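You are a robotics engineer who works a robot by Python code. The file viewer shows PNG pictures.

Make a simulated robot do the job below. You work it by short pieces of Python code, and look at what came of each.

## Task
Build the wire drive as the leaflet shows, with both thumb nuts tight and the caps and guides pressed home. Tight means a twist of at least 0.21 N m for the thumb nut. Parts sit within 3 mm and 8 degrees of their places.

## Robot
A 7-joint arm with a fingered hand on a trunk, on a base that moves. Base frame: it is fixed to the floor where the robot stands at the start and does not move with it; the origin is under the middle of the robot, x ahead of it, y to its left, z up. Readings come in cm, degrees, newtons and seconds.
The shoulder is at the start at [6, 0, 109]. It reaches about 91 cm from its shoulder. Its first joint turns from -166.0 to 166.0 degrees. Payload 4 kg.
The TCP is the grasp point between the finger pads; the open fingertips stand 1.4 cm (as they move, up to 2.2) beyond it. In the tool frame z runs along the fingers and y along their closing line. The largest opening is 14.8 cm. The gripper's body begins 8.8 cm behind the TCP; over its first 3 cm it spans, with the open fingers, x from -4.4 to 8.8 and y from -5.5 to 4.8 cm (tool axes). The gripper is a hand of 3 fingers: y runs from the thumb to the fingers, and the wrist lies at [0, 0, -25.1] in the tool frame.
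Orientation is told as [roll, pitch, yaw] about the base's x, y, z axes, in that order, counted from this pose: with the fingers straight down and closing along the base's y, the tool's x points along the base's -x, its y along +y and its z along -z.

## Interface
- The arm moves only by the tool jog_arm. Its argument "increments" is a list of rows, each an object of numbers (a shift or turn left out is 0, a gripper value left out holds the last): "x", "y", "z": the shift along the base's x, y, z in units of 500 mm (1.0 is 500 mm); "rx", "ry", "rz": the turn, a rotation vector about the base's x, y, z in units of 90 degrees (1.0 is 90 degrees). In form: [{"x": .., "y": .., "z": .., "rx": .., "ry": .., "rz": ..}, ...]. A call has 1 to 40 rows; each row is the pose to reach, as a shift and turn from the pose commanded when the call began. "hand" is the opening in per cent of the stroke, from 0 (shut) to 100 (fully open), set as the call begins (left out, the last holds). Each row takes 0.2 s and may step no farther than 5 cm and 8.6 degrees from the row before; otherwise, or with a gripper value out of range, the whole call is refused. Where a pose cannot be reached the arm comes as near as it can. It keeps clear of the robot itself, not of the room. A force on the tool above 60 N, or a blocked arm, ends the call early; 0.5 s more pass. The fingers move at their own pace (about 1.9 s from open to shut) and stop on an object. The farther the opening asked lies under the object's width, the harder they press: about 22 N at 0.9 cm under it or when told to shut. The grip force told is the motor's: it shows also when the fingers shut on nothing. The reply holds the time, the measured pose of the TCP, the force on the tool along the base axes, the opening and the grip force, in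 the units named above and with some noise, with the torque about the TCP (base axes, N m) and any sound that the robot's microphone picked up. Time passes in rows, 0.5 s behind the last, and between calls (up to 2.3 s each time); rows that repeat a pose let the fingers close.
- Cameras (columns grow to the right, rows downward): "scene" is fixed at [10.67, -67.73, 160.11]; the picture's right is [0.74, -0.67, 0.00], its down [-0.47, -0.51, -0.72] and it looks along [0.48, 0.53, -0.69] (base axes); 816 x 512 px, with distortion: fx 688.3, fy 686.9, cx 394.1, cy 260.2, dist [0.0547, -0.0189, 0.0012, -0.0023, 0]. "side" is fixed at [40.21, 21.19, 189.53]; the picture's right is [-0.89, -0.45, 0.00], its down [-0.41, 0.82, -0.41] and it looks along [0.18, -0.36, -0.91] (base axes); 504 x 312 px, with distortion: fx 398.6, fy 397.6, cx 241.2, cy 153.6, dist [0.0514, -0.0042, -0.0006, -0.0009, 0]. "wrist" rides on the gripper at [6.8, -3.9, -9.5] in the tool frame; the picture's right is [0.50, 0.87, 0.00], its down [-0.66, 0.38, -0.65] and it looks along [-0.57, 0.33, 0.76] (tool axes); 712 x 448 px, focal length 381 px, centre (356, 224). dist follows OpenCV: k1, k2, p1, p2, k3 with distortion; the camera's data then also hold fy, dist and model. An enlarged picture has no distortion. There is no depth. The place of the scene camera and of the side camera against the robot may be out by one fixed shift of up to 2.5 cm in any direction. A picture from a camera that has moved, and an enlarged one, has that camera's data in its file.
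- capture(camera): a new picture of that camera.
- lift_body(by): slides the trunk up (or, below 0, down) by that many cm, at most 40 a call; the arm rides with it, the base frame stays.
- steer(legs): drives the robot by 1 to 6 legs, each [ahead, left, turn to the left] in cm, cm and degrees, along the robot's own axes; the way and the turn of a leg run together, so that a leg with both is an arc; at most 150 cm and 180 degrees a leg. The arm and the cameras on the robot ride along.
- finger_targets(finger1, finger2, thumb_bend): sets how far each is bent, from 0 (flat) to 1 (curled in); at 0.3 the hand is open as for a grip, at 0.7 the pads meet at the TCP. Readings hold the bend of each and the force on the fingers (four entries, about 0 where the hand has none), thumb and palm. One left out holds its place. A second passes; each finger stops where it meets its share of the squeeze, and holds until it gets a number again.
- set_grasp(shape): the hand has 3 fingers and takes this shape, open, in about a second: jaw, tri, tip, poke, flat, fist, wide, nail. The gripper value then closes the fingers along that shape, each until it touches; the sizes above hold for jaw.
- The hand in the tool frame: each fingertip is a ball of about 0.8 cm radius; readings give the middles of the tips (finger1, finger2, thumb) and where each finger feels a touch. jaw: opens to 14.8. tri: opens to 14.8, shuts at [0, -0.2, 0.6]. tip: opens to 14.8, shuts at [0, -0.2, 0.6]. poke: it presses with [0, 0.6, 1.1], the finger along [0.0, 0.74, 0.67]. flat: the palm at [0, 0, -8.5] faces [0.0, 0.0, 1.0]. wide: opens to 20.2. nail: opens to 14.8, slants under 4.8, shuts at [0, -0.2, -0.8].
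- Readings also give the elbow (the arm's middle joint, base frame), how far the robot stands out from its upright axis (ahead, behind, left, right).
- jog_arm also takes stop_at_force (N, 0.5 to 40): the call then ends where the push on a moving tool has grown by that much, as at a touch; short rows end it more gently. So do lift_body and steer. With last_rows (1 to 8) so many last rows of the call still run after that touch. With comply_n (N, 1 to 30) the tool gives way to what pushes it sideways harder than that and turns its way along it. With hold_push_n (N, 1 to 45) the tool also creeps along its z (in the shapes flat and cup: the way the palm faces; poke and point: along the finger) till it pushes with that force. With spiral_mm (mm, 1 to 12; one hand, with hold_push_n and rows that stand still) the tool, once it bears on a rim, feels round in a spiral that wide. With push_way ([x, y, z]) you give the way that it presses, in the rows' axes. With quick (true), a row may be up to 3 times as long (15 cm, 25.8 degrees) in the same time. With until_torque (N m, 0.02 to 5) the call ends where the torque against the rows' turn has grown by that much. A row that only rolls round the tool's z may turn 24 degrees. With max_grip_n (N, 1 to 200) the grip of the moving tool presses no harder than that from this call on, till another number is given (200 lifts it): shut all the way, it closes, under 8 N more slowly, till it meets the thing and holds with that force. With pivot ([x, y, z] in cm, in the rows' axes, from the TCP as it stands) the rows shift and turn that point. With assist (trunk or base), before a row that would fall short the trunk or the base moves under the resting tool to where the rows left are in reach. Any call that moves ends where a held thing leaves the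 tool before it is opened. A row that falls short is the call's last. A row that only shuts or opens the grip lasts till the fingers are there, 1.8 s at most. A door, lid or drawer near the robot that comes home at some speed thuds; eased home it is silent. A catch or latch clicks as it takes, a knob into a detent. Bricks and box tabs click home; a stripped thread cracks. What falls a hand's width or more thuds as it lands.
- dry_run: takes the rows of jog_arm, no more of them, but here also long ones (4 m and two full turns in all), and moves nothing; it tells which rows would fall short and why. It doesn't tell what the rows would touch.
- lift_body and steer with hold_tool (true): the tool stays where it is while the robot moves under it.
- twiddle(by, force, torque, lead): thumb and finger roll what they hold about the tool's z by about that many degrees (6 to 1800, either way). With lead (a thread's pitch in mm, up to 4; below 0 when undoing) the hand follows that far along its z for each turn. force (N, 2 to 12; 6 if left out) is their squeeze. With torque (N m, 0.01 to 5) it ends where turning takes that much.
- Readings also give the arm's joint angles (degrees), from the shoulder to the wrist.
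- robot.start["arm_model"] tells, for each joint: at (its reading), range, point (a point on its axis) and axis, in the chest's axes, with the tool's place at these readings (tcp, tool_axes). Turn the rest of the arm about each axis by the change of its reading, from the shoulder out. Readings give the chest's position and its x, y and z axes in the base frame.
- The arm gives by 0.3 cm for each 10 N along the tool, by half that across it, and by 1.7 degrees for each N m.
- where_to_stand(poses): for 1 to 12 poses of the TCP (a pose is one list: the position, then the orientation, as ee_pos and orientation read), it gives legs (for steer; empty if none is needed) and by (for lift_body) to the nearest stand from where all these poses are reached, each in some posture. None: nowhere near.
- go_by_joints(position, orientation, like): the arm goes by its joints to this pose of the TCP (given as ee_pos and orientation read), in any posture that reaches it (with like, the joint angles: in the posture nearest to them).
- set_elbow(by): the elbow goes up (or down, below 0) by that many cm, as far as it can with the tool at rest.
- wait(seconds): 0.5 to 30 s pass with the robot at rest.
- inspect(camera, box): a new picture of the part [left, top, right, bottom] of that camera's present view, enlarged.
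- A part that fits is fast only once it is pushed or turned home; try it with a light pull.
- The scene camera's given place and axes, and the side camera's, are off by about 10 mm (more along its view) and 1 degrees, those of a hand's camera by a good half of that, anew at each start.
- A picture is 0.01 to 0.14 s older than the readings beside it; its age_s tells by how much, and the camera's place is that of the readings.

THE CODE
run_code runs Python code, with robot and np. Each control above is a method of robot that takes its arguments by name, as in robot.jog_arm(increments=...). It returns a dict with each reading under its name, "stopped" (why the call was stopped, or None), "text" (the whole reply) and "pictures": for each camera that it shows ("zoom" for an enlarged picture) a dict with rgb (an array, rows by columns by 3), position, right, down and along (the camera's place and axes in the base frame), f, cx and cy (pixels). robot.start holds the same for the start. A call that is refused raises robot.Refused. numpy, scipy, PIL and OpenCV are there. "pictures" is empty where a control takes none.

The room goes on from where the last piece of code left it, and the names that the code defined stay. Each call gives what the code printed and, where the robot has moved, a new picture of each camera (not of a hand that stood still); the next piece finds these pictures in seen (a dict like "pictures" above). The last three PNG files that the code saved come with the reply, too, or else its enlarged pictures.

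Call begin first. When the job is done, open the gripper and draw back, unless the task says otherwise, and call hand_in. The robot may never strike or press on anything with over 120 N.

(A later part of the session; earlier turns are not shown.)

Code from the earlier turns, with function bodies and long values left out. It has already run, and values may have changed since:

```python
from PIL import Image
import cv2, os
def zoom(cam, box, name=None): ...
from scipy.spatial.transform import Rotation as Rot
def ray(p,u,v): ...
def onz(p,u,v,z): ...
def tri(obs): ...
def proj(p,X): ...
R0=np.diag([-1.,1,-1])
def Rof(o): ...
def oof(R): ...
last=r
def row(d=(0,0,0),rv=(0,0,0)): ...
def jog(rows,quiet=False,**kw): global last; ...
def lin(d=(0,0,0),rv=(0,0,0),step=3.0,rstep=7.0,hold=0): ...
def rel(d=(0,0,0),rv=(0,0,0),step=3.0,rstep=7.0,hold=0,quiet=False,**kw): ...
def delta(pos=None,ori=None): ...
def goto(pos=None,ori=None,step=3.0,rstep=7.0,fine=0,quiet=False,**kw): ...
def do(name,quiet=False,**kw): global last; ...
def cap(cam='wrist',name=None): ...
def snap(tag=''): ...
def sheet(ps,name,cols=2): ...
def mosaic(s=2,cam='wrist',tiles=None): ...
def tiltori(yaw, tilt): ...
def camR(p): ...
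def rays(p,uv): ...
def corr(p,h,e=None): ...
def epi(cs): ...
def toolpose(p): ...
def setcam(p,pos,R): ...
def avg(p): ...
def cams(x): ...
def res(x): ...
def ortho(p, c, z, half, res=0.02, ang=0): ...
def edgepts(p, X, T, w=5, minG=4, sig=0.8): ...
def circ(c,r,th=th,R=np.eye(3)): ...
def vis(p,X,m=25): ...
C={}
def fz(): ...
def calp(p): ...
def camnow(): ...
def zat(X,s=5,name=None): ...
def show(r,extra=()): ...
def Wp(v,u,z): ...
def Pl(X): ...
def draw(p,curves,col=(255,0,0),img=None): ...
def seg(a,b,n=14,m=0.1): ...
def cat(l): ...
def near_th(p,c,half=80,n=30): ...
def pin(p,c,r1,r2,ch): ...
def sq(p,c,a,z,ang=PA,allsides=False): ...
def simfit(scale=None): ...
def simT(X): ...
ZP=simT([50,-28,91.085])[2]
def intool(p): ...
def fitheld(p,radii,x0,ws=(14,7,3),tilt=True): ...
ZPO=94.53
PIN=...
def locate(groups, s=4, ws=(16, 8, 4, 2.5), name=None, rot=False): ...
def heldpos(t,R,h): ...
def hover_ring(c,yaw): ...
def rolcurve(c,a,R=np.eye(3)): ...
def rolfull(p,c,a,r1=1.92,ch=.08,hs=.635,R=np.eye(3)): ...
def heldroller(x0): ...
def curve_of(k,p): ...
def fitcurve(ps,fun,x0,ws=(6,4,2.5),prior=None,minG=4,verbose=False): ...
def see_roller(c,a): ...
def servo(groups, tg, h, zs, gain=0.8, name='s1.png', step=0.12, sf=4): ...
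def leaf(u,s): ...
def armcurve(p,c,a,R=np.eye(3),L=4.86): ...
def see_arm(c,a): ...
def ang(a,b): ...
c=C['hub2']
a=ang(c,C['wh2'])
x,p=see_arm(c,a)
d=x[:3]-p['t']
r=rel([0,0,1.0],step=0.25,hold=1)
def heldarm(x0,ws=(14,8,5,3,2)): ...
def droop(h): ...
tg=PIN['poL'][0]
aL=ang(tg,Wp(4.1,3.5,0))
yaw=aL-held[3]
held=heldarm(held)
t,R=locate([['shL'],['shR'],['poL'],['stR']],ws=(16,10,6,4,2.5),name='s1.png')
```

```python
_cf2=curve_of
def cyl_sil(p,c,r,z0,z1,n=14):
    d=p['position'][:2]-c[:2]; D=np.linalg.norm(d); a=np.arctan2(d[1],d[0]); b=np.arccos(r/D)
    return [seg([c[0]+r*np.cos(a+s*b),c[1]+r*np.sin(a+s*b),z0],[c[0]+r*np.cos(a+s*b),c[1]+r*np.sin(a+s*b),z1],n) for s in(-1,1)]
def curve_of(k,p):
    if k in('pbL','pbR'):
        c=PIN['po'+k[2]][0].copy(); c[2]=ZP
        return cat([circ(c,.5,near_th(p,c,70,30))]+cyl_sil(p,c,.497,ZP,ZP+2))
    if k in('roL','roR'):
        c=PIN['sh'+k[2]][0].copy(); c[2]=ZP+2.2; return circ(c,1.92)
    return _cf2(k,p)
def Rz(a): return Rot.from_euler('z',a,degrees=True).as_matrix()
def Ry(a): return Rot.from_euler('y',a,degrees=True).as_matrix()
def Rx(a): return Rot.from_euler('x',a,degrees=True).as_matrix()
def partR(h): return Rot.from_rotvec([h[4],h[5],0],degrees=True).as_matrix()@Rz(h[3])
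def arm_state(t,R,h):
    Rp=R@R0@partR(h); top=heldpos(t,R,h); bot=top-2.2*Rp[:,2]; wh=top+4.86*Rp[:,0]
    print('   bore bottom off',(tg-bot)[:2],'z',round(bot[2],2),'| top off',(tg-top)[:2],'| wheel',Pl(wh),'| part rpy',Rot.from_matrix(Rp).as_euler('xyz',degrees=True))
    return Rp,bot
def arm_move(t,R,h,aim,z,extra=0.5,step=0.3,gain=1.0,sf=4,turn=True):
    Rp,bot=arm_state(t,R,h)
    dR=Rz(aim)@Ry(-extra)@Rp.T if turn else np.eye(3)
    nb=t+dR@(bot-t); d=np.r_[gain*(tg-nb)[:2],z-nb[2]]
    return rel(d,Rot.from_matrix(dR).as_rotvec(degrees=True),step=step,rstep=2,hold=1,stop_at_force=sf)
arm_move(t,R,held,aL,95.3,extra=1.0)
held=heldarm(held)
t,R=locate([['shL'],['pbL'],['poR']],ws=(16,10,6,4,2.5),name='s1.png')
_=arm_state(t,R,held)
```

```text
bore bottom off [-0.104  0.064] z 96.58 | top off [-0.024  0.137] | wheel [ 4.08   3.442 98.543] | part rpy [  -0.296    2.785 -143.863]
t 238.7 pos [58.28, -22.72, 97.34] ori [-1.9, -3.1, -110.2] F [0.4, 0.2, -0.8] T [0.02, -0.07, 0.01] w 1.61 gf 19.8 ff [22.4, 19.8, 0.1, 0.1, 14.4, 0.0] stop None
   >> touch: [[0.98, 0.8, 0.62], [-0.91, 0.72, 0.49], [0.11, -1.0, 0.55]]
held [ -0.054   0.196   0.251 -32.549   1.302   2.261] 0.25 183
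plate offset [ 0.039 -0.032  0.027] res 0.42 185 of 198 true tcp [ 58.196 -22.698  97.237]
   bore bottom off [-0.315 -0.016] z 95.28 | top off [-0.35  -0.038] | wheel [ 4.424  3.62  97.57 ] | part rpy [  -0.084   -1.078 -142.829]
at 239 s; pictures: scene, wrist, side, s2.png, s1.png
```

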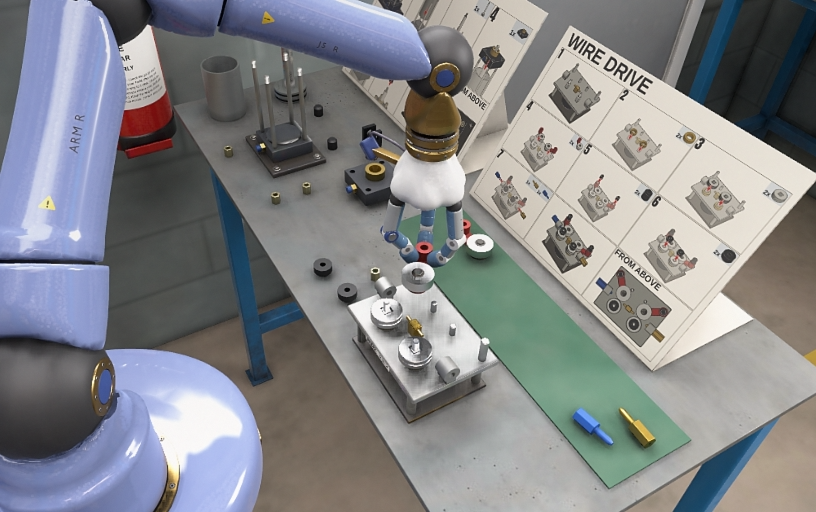

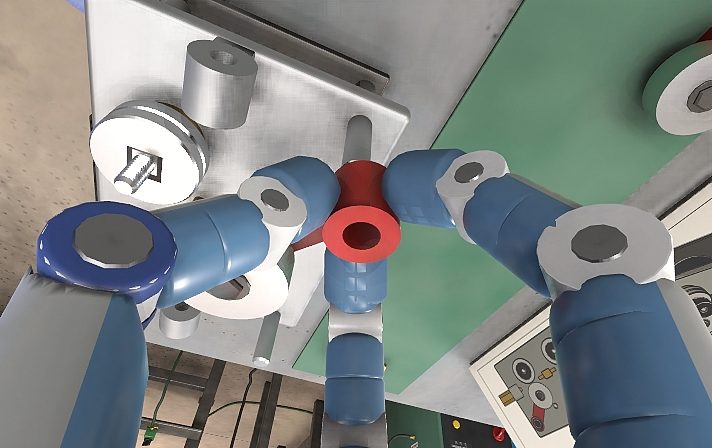

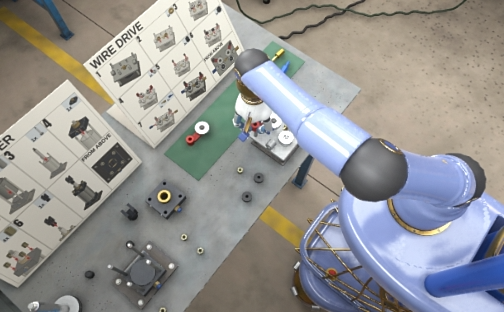

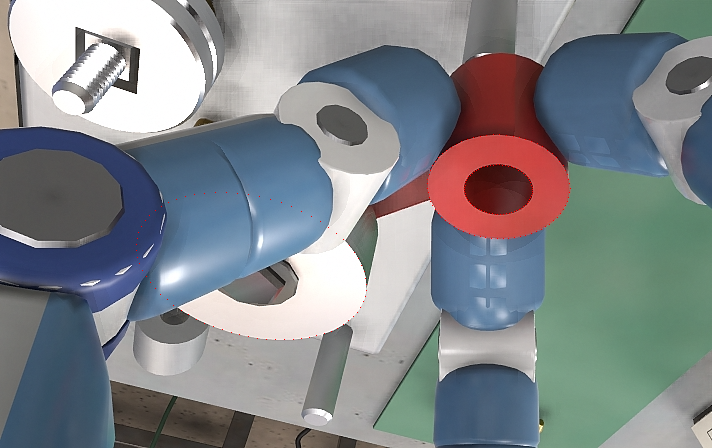

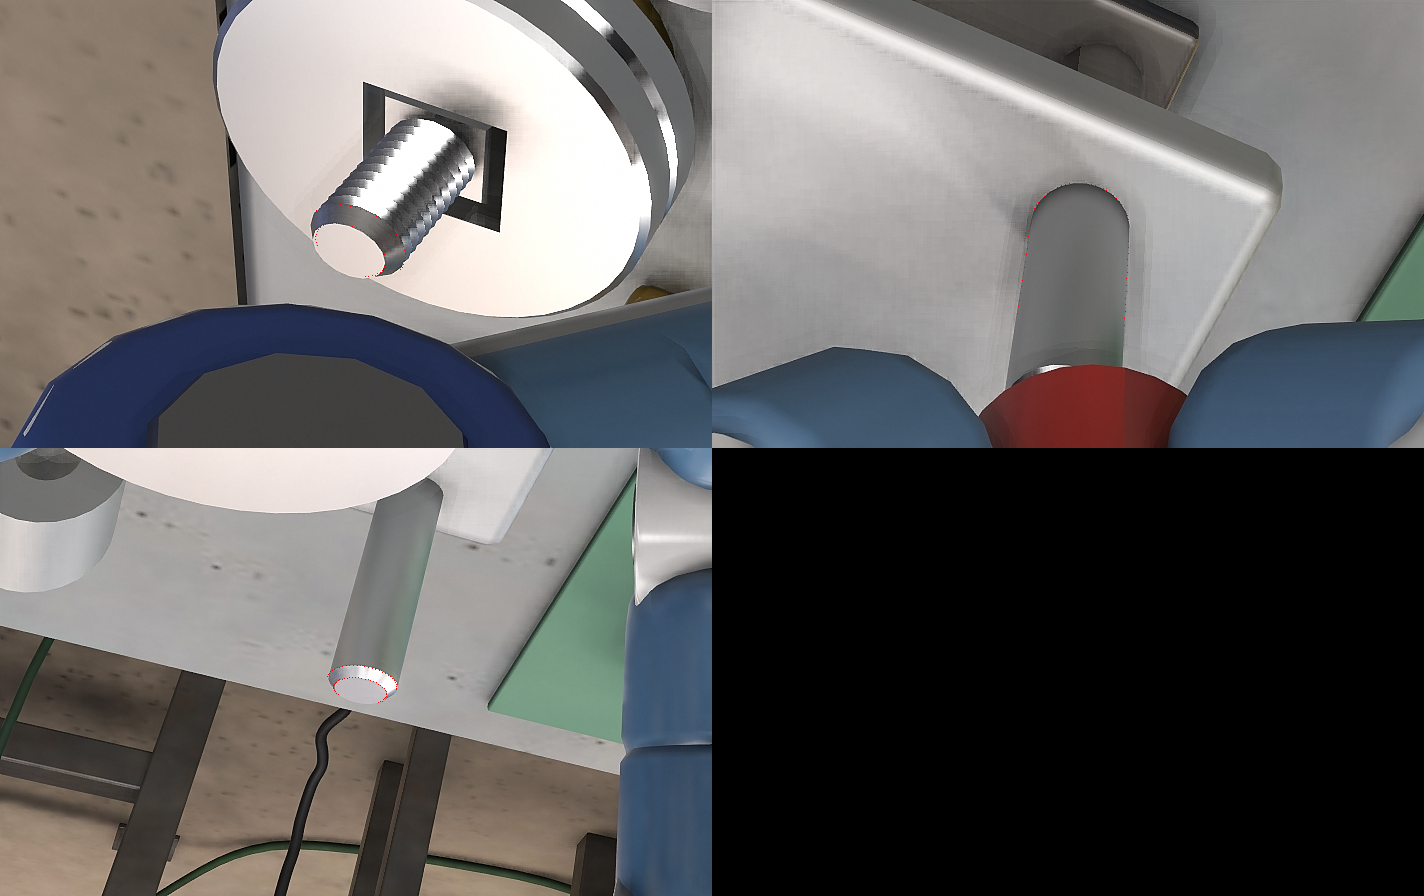

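```python
G=[['shL'],['pbL'],['poR']]; WS=(16,10,6,4,2.5)
arm_move(t,R,held,aL,95.0,extra=0.3,step=0.1,gain=0.85)
t,R=locate(G,ws=WS)
arm_move(t,R,held,aL,94.7,step=0.1,gain=0.7,turn=False)
held=heldarm(held); t,R=locate(G,ws=WS,name='s1.png')
_=arm_state(t,R,held)
```

```text
bore bottom off [-0.315 -0.016] z 95.28 | top off [-0.35  -0.038] | wheel [ 4.424  3.62  97.57 ] | part rpy [  -0.084   -1.078 -142.829]
t 240.0 pos [57.9, -22.61, 96.98] ori [-1.7, -2.6, -110.2] F [0.2, -0.3, -2.1] T [-0.02, -0.06, 0.01] w 1.57 gf 20.2 ff [21.8, 19.7, 0.1, 0.1, 14.0, 0.0] stop None
   >> touch: [[0.99, 0.75, 0.56], [-0.91, 0.79, 0.44], [0.12, -0.87, 0.54]]
plate offset [-0.004  0.006 -0.036] res 0.33 181 of 198 true tcp [ 57.866 -22.594  97.012]
   bore bottom off [ 0.    -0.133] z 95.05 | top off [-0.019 -0.14 ] | wheel [ 4.078  3.649 97.298] | part rpy [  -0.137   -0.511 -142.83 ]
t 241.2 pos [57.71, -22.76, 96.57] ori [-1.7, -2.6, -110.2] F [-0.9, -0.3, -1.3] T [0.03, 0.01, -0.02] w 1.57 gf 20.1 ff [21.8, 19.7, 0.0, 0.1, 13.9, 0.1] stop None
   >> touch: [[1.0, 0.82, 0.6], [-0.94, 0.65, 0.55], [0.11, -0.92, 0.54]]
held [ -0.035   0.146   0.236 -33.59    2.745   2.686] 0.25 175
plate offset [ 0.    -0.008  0.069] res 0.23 174 of 198 true tcp [ 57.797 -22.711  96.573]
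   bore bottom off [ 0.067 -0.011] z 94.6 | top off [ 0.105 -0.023] | wheel [ 3.919  3.563 96.75 ] | part rpy [   0.829    0.614 -143.824]
at 241 s; pictures: scene, wrist, side, s2.png, s1.png
```

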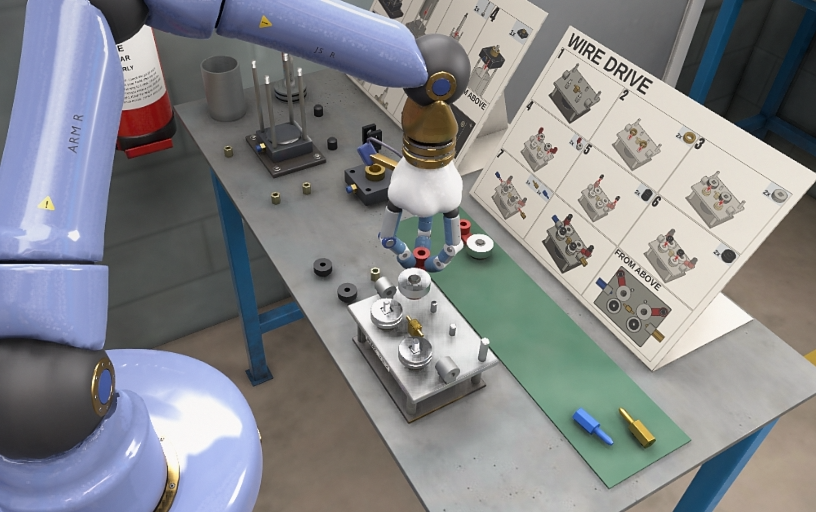

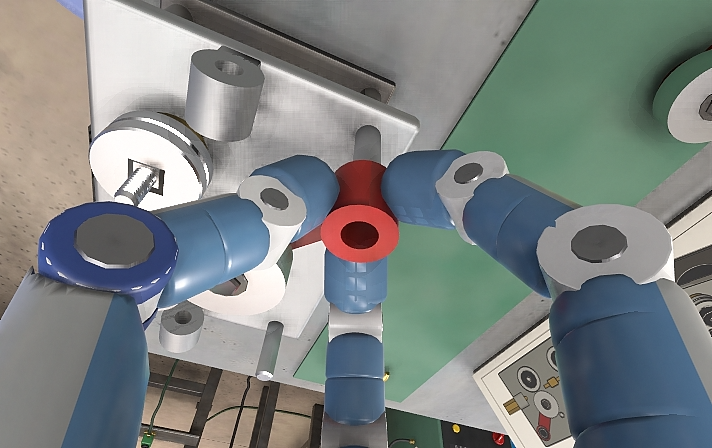

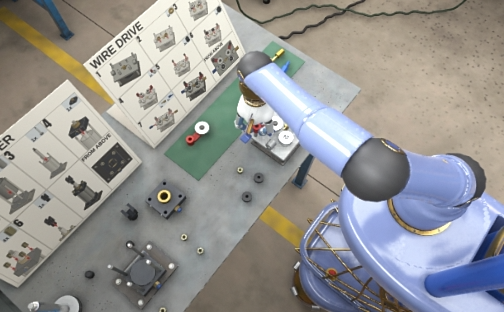

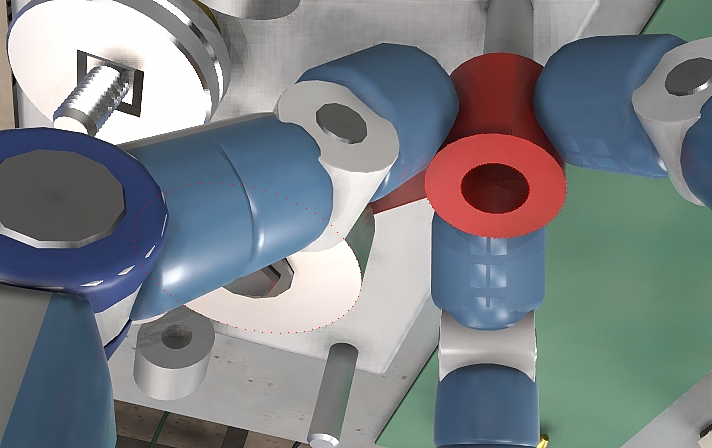

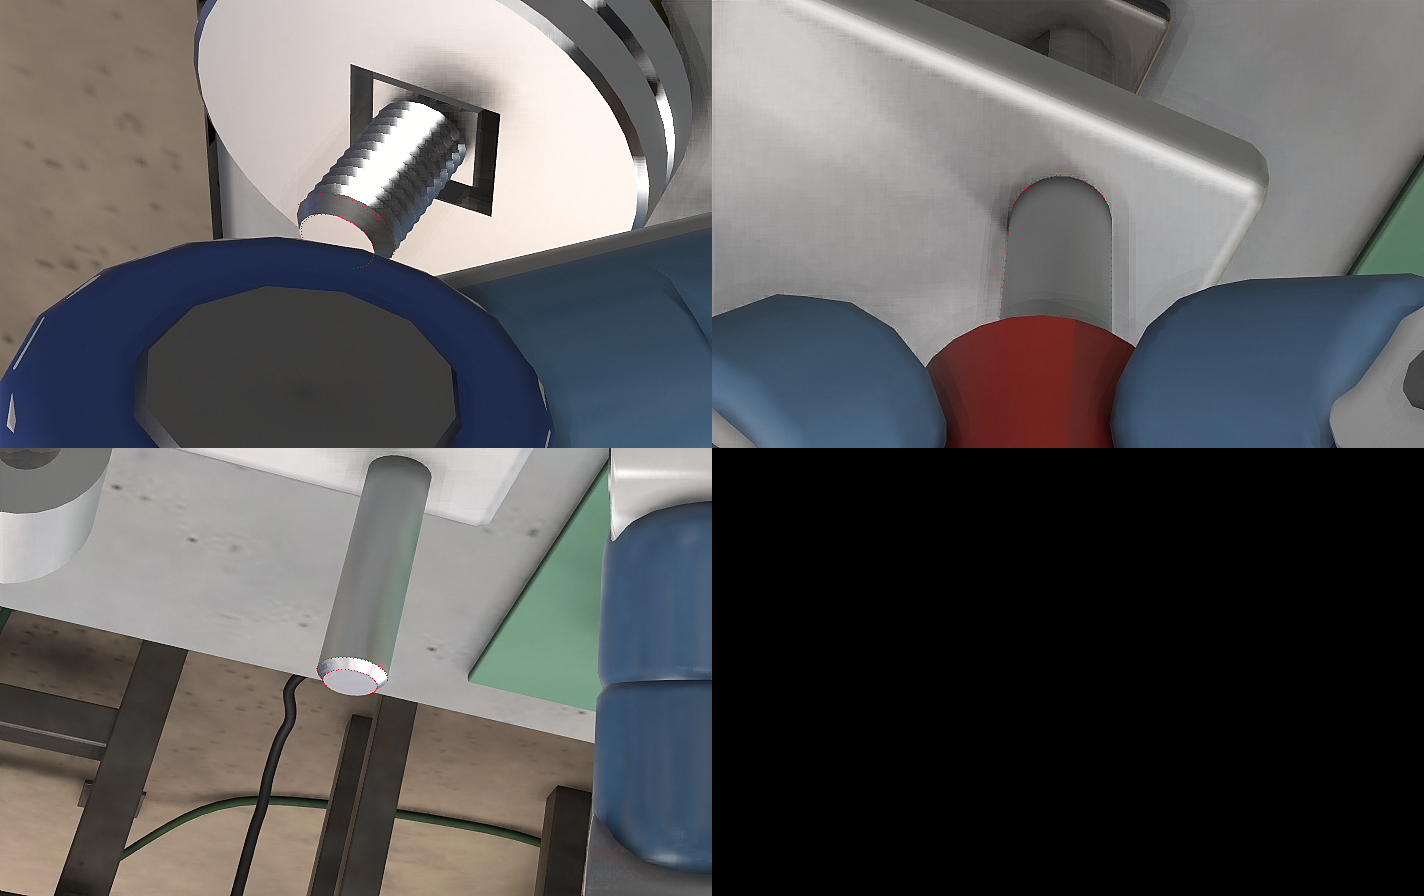

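```python
arm_move(t,R,held,aL,94.4,extra=0.2,step=0.1,gain=0.6,sf=5)
rel([0,0,-1.4],step=0.15,hold=1,stop_at_force=6)
held=heldarm(held); t,R=locate([['roL'],['pbL'],['poR']],ws=WS,name='s1.png')
_=arm_state(t,R,held)
```

```text
bore bottom off [ 0.067 -0.011] z 94.6 | top off [ 0.105 -0.023] | wheel [ 3.919  3.563 96.75 ] | part rpy [   0.829    0.614 -143.824]
t 242.2 pos [57.9, -22.76, 96.37] ori [-2.8, -2.8, -108.7] F [0.1, 0.7, -0.1] T [0.03, -0.04, 0.01] w 1.59 gf 19.7 ff [22.3, 19.6, 0.0, 0.0, 14.4, 0.1] stop None
   >> touch: [[1.0, 0.86, 0.65], [-0.92, 0.73, 0.51], [0.17, -0.89, 0.46]]
t 244.6 pos [57.88, -22.68, 94.99] ori [-2.8, -2.8, -108.7] F [1.2, 2.2, -0.4] T [0.07, -0.02, 0.0] w 1.65 gf 20.2 ff [21.5, 18.0, 0.0, 0.1, 16.5, 0.0] stop None
   >> touch: [[0.91, 0.68, 0.47], [-0.89, 0.74, 0.5], [0.01, -0.99, 0.52]]
held [  0.095   0.052   0.256 -31.456   3.822   6.315] 0.29 153
plate offset [-0.001 -0.075 -0.054] res 0.6 126 of 200 true tcp [ 57.941 -22.656  95.039]
   bore bottom off [ 0.003 -0.103] z 93.1 | top off [0.085 0.012] | wheel [ 4.179  3.351 94.995] | part rpy [  -0.915    3.556 -140.317]
at 245 s; pictures: scene, wrist, side, s2.png, s1.png
```

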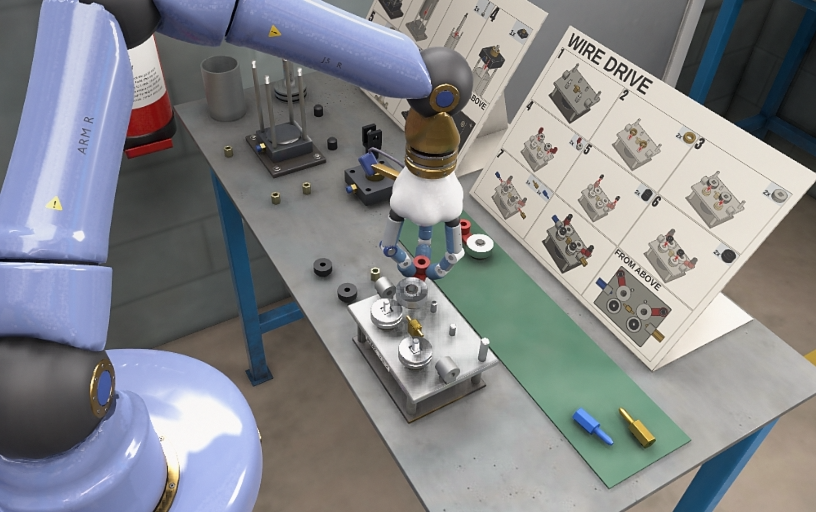

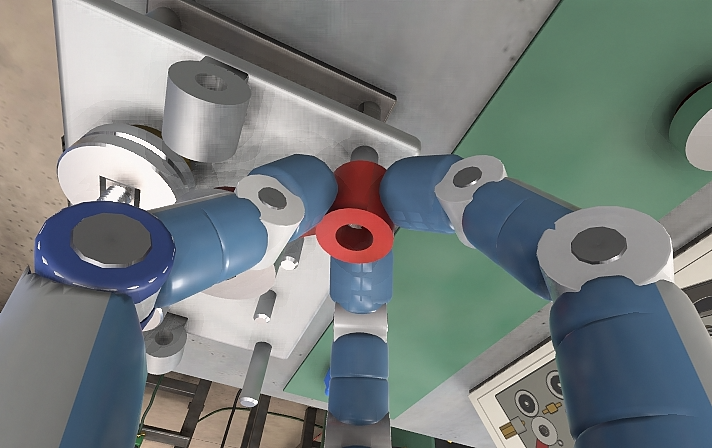

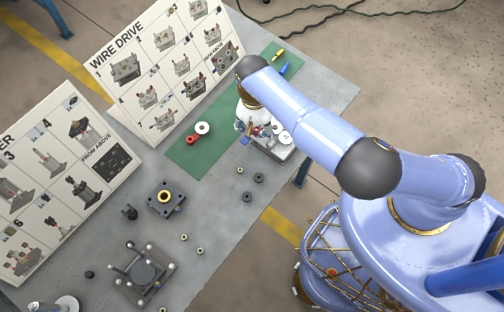

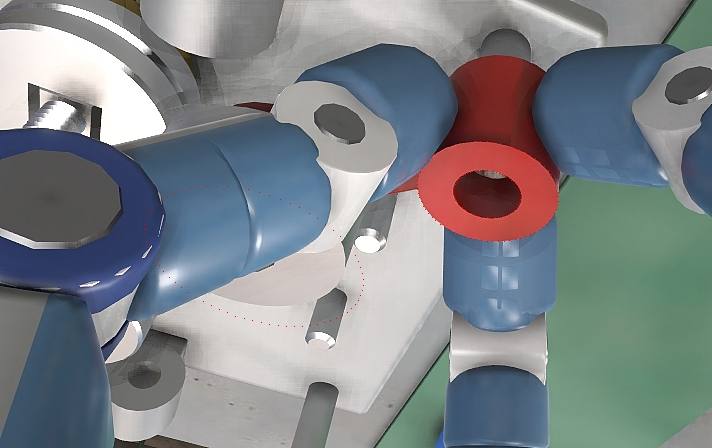

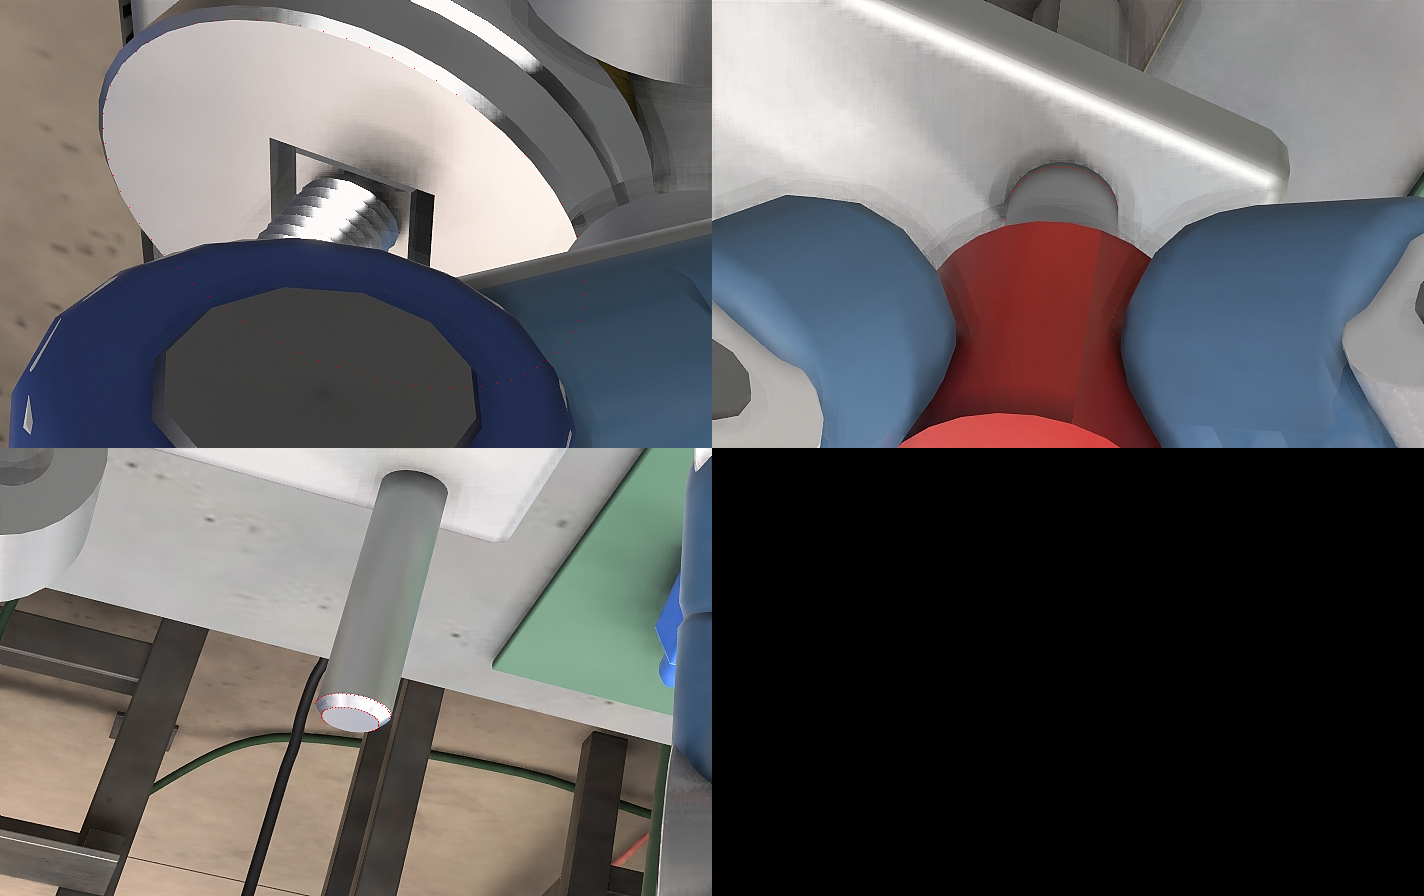

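```python
def heldarm(x0,ws=(10,6,4,2.5),multi=True):
    R=Rof(last['orientation'])@R0; a=np.radians(x0[3])
    q=intool(zat(np.array(last['ee_pos'])+R@np.array([2.4*np.cos(a),2.4*np.sin(a),0]),1.8))
    f=lambda x,p:armcurve(p,x[:3],x[3],R=Rot.from_rotvec([x[4],x[5],0],degrees=True).as_matrix())
    res=[]
    for da in ((-8,-4,0,4) if multi else (0,)):
        for dd in ((-3,0,3,6) if multi else (0,)):
            s=np.array(x0,float); s[3]+=da; s[4]+=-np.sin(a)*dd; s[5]+=np.cos(a)*dd
            x,e,n=fitcurve([q],f,s,ws=ws,prior=[1,1,1,20,10,10])
            X,T=f(x,q); e_,n_,ok=edgepts(q,X,T,2.5); sc=(ok&(np.abs(((proj(q,X)-e_)*n_).sum(1))<0.7)).sum()
            res.append((sc,x,e))
    res.sort(key=lambda r:-r[0]); x=res[0][1]; print('held',x,res[0][0],res[0][2],[r[0] for r in res[:6]])
    Image.fromarray(draw(q,[f(x,q)[0]],(0,255,0))).save('s2.png'); return x
held=heldarm(held); _=arm_state(t,R,held)
a=zoom('scene',[360,240,472,330]); b=zoom('side',[225,95,315,165])
sheet([cv2.resize(a['rgb'],(712,448)),cv2.resize(b['rgb'],(712,448))],'s1.png')
```

```text
held [  0.086   0.044   0.268 -38.944   4.062   6.794] 151 0.34 [np.int64(151), np.int64(151), np.int64(150), np.int64(150), np.int64(149), np.int64(148)]
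   bore bottom off [-0.009 -0.128] z 93.11 | top off [0.089 0.   ] | wheel [ 3.701  3.787 94.975] | part rpy [  -1.486    3.93  -147.833]
at 245 s; pictures: s2.png, s1.png
```

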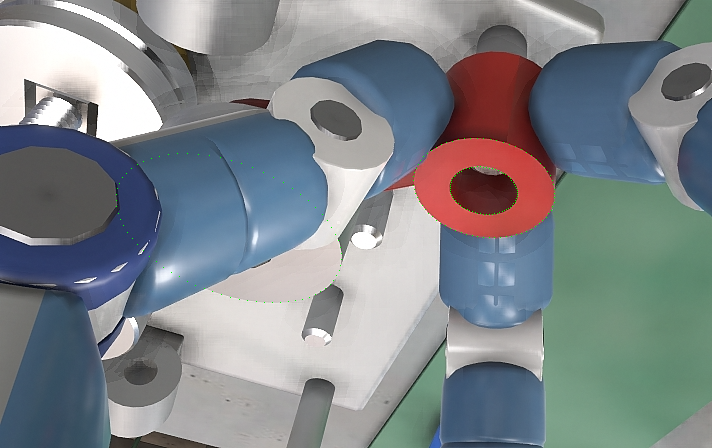

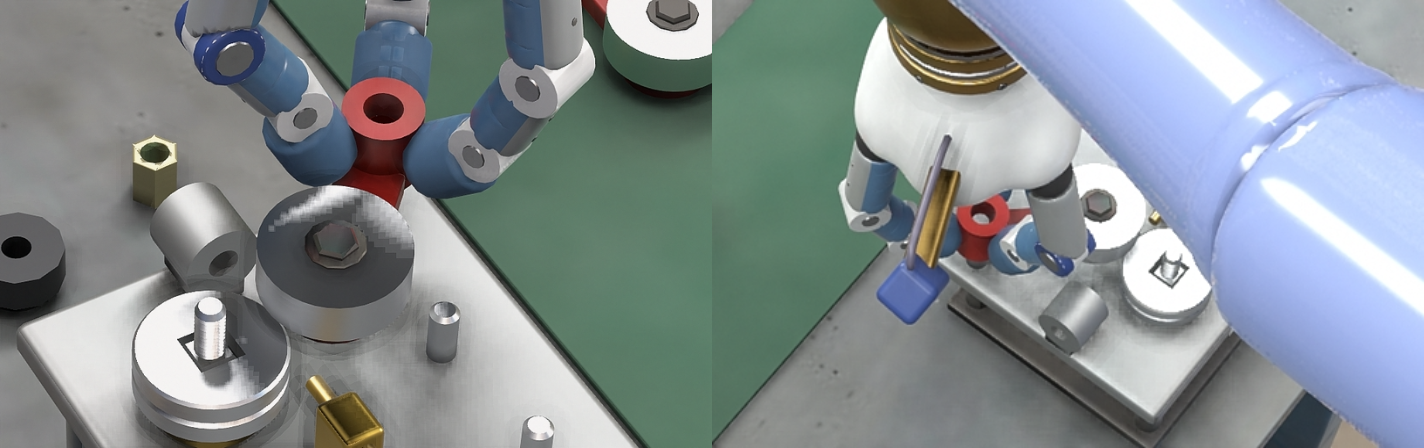

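```python
def arm_turn(t,R,h,aim,lev=0.6,dz=0,shift=(0,0),sf=7):
    Rp,bot=arm_state(t,R,h); rpy=Rot.from_matrix(Rp).as_euler('xyz',degrees=True)
    dR=Rz(aim)@Ry(rpy[1]*(1-lev))@Rx(rpy[0]*(1-lev))@Rp.T
    piv=np.r_[tg[:2],min(ZPO,bot[2]+2.2)/2+bot[2]/2]
    d=piv+dR@(t-piv)-t+np.r_[shift,dz]
    return rel(d,Rot.from_matrix(dR).as_rotvec(degrees=True),step=0.12,rstep=1.2,hold=1,stop_at_force=sf)
arm_turn(t,R,held,aL+0.3)
held=heldarm(held); t,R=locate([['roL'],['pbL'],['poR'],['stR']],ws=WS,name='s1.png')
_=arm_state(t,R,held)
```

```text
bore bottom off [-0.009 -0.128] z 93.11 | top off [0.089 0.   ] | wheel [ 3.701  3.787 94.975] | part rpy [  -1.486    3.93  -147.833]
t 246.3 pos [57.91, -22.64, 94.98] ori [-3.5, -5.2, -103.3] F [1.3, 0.1, -2.2] T [0.02, -0.05, 0.01] w 1.63 gf 19.6 ff [19.0, 18.5, 0.0, 0.0, 17.5, 0.0] stop None
   >> touch: [[0.89, 0.7, 0.47], [-0.89, 0.7, 0.51], [0.02, -0.94, 0.48]]
held [  0.124   0.026   0.206 -40.192   5.147   6.491] 159 0.28 [np.int64(159), np.int64(158), np.int64(157), np.int64(157), np.int64(157), np.int64(156)]
plate offset [ 0.028 -0.069 -0.072] res 0.44 201 of 270 true tcp [ 57.977 -22.612  95.028]
   bore bottom off [-0.003 -0.052] z 93.04 | top off [ 0.071 -0.021] | wheel [ 3.967  3.56  95.071] | part rpy [   0.48     2.027 -143.624]
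at 246 s; pictures: scene, wrist, side, s2.png, s1.png
```

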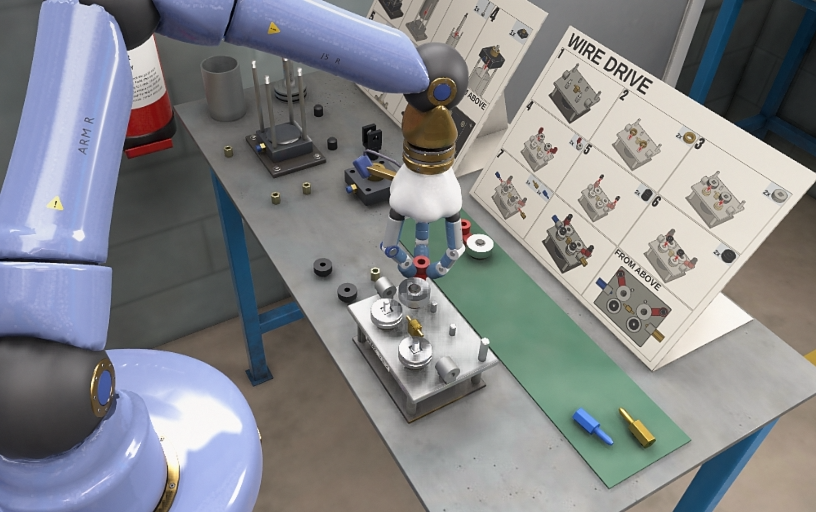

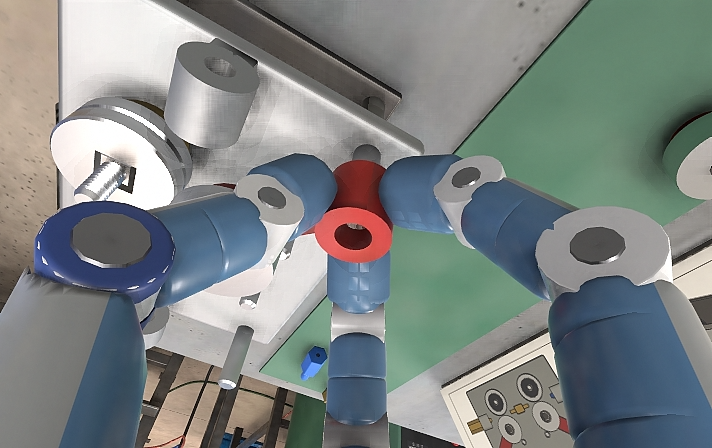

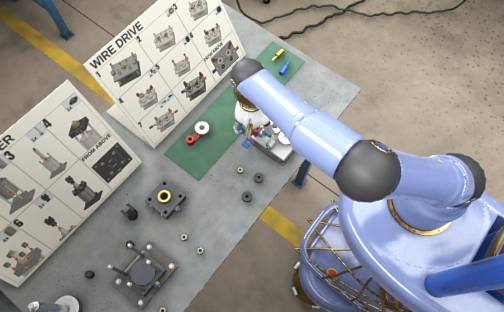

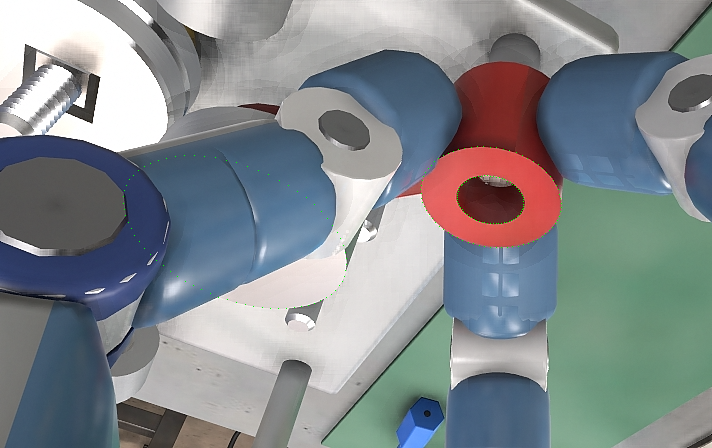

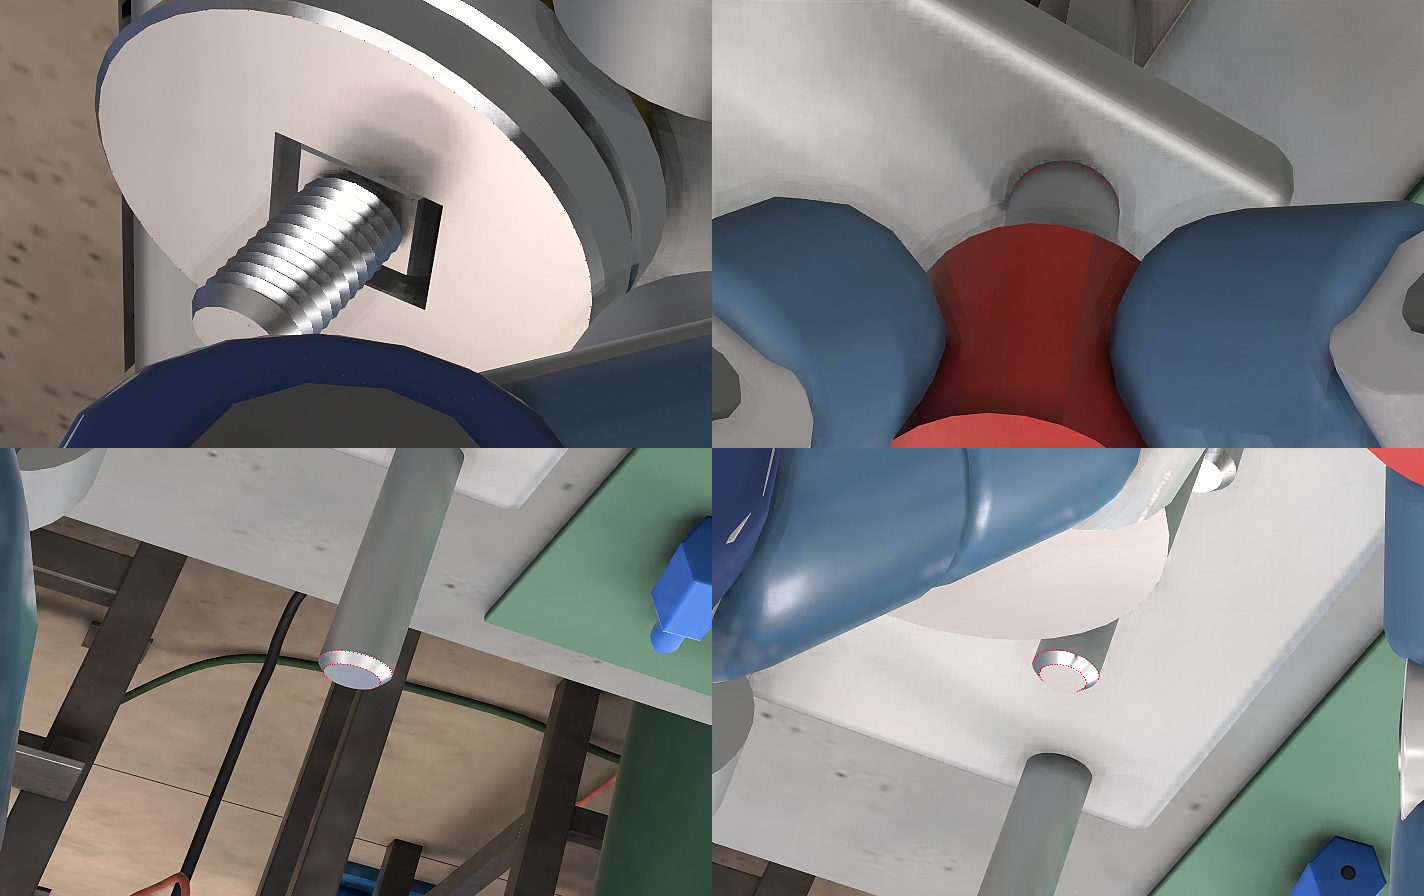

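```python
G=[['roL'],['poR'],['stR']]
arm_turn(t,R,held,aL+1.3,lev=0.0)
rel([0,0,-0.75],step=0.12,hold=1,stop_at_force=5)
held=heldarm(held); t,R=locate(G,ws=WS,name='s1.png')
_=arm_state(t,R,held)
```

```text
bore bottom off [-0.003 -0.052] z 93.04 | top off [ 0.071 -0.021] | wheel [ 3.967  3.56  95.071] | part rpy [   0.48     2.027 -143.624]
t 247.1 pos [58.08, -22.74, 94.94] ori [-3.3, -5.1, -101.2] F [1.3, 2.0, -1.3] T [0.07, -0.06, -0.03] w 1.69 gf 20.1 ff [19.7, 19.0, 0.0, 0.0, 18.2, 0.1] stop None
   >> touch: [[0.83, 0.65, 0.47], [-0.9, 0.55, 0.51], [-0.04, -1.02, 0.48]]
t 248.9 pos [58.03, -22.76, 94.19] ori [-3.3, -5.1, -101.2] F [1.3, 1.7, -0.5] T [0.1, -0.03, -0.02] w 1.71 gf 20.1 ff [18.8, 18.5, 0.0, 0.1, 19.3, 0.0] stop None
   >> touch: [[0.92, 0.63, 0.55], [-0.89, 0.63, 0.47], [-0.04, -1.06, 0.49]]
held [  0.088  -0.019   0.224 -40.479   4.995   5.37 ] 142 0.28 [np.int64(142), np.int64(142), np.int64(139), np.int64(138), np.int64(137), np.int64(117)]
plate offset [-0.061 -0.112 -0.11 ] res 0.36 169 of 212 true tcp [ 58.074 -22.651  94.336]
   bore bottom off [-0.06  -0.025] z 92.37 | top off [ 0.006 -0.026] | wheel [ 4.153  3.471 94.454] | part rpy [   1.111    1.335 -141.69 ]
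at 249 s; pictures: scene, wrist, side, s2.png, s1.png
```

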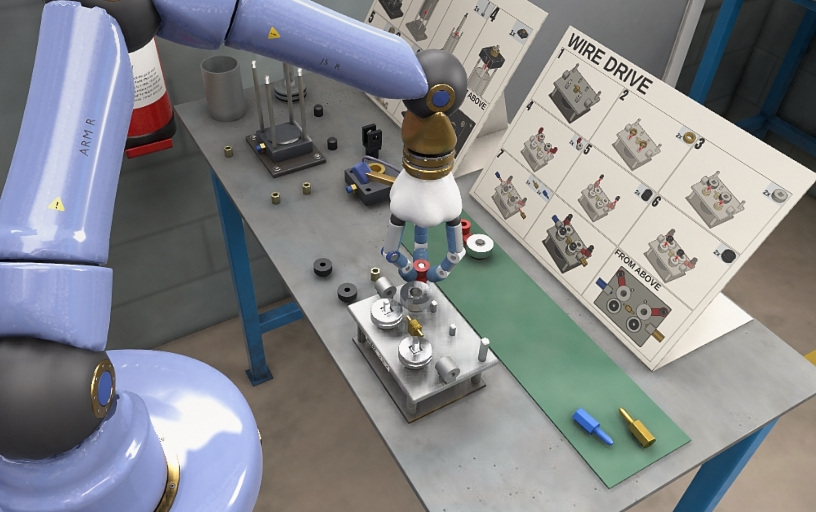

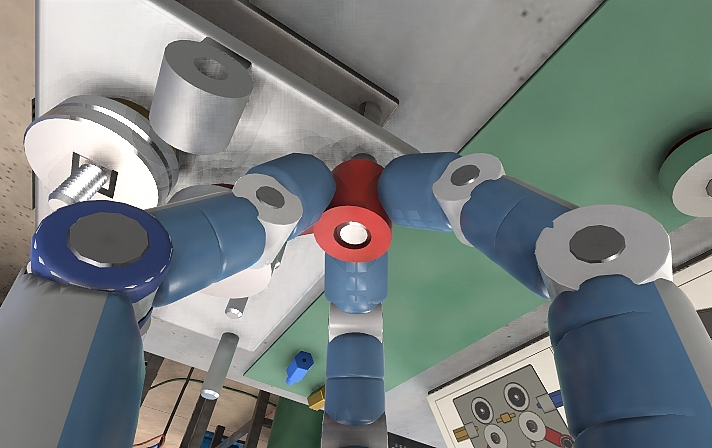

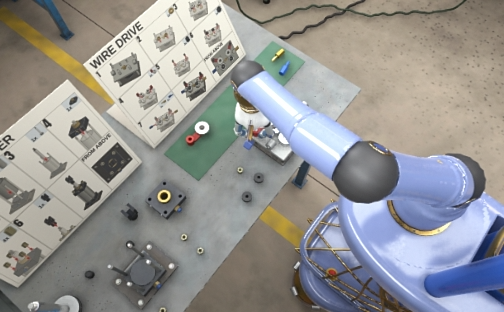

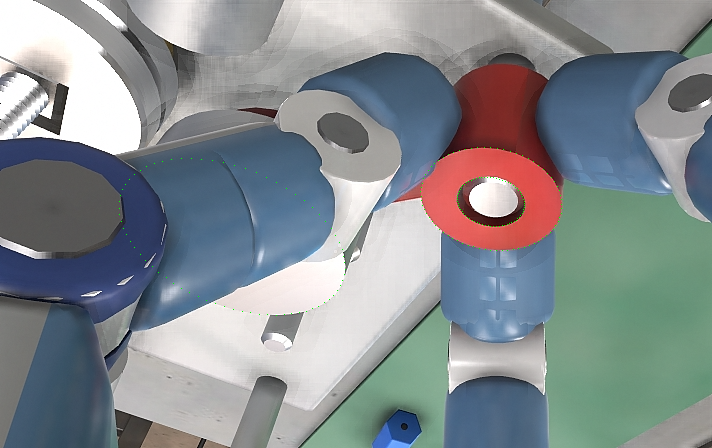

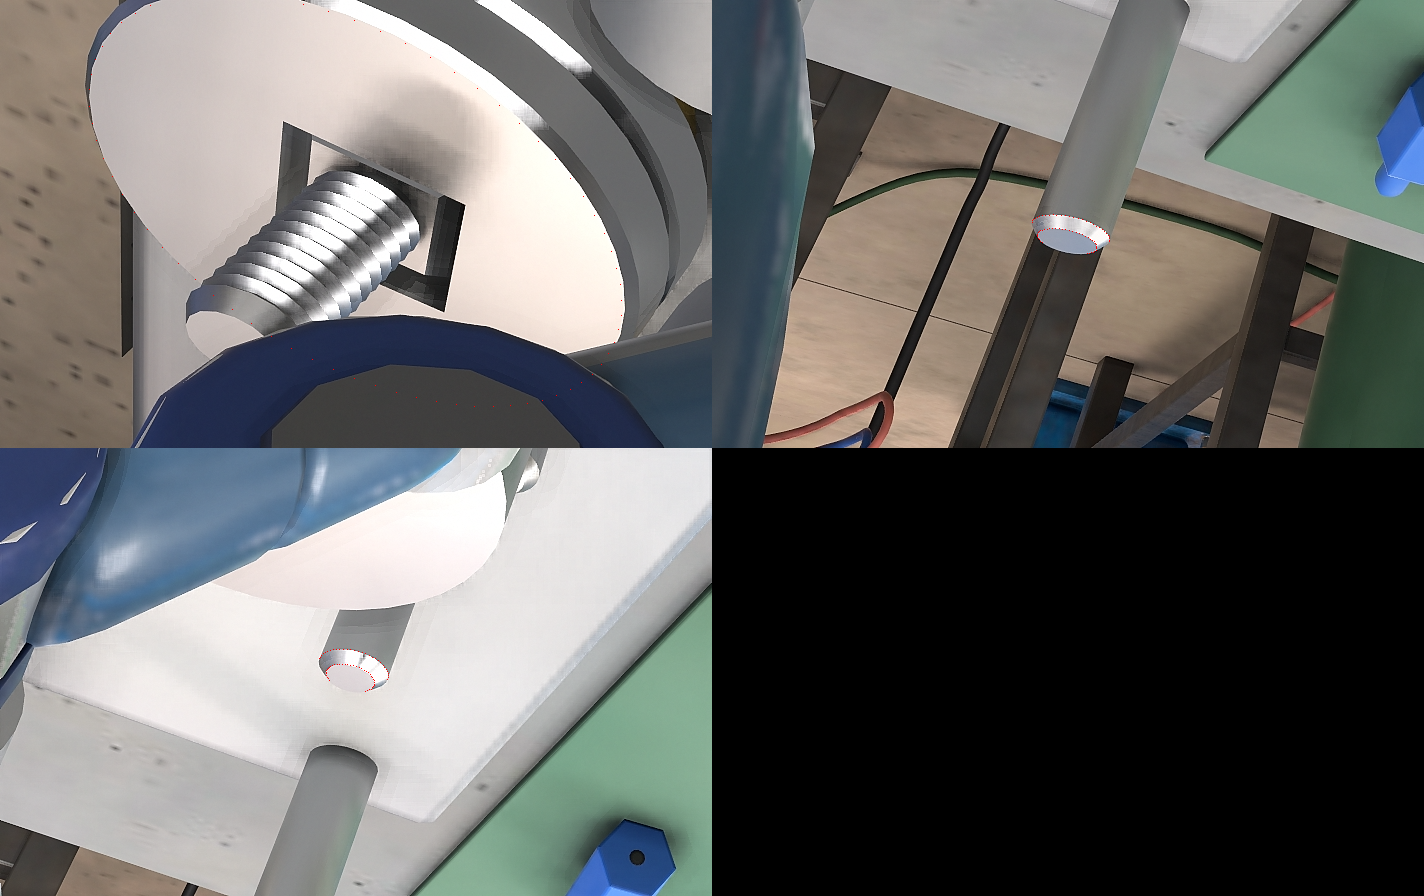

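```python
rel([-0.04,-0.02,-0.1],[0,0,-0.9],step=0.1,rstep=0.5,hold=1,stop_at_force=5)
rel([0,0,-1.5],step=0.12,stop_at_force=6)
held=heldarm(held); t,R=locate(G,ws=WS,name='s1.png')
_=arm_state(t,R,held)
```

```text
t 249.7 pos [57.93, -22.71, 94.14] ori [-3.3, -5.1, -102.0] F [1.6, 2.4, -1.2] T [0.02, -0.06, 0.01] w 1.71 gf 20.0 ff [17.8, 18.7, 0.1, 0.1, 20.1, 0.1] stop None
   >> touch: [[0.82, 0.63, 0.5], [-0.93, 0.52, 0.54], [0.02, -0.9, 0.5]]
t 252.5 pos [58.07, -22.73, 93.11] ori [-3.3, -5.1, -102.0] F [2.5, 1.4, -0.1] T [0.03, 0.0, -0.02] w 1.68 gf 20.1 ff [18.4, 18.5, 0.1, 0.1, 20.4, 0.0] stop stopped in row 12: the force on the tool changed by as much as was asked; the commanded pose now lies on the row's line, as far along as the tool got
   >> touch: [[1.03, 0.61, 0.57], [-0.9, 0.46, 0.49], [0.03, -1.17, 0.62]]
   >> stopped in row 12: the force on the tool changed by as much as was asked; the commanded pose now lies on the row's line, as far along as the tool got
held [  0.052  -0.01    0.231 -41.587   3.783   4.557] 108 0.33 [np.int64(108), np.int64(107), np.int64(105), np.int64(105), np.int64(90), np.int64(87)]
plate offset [-0.008 -0.15  -0.115] res 0.29 150 of 212 true tcp [ 58.028 -22.59   93.144]
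   bore bottom off [ 0.023 -0.096] z 91.18 | top off [ 0.037 -0.122] | wheel [ 3.98   3.661 93.388] | part rpy [   0.767   -0.111 -143.577]
at 253 s; pictures: scene, wrist, side, s2.png, s1.png
```

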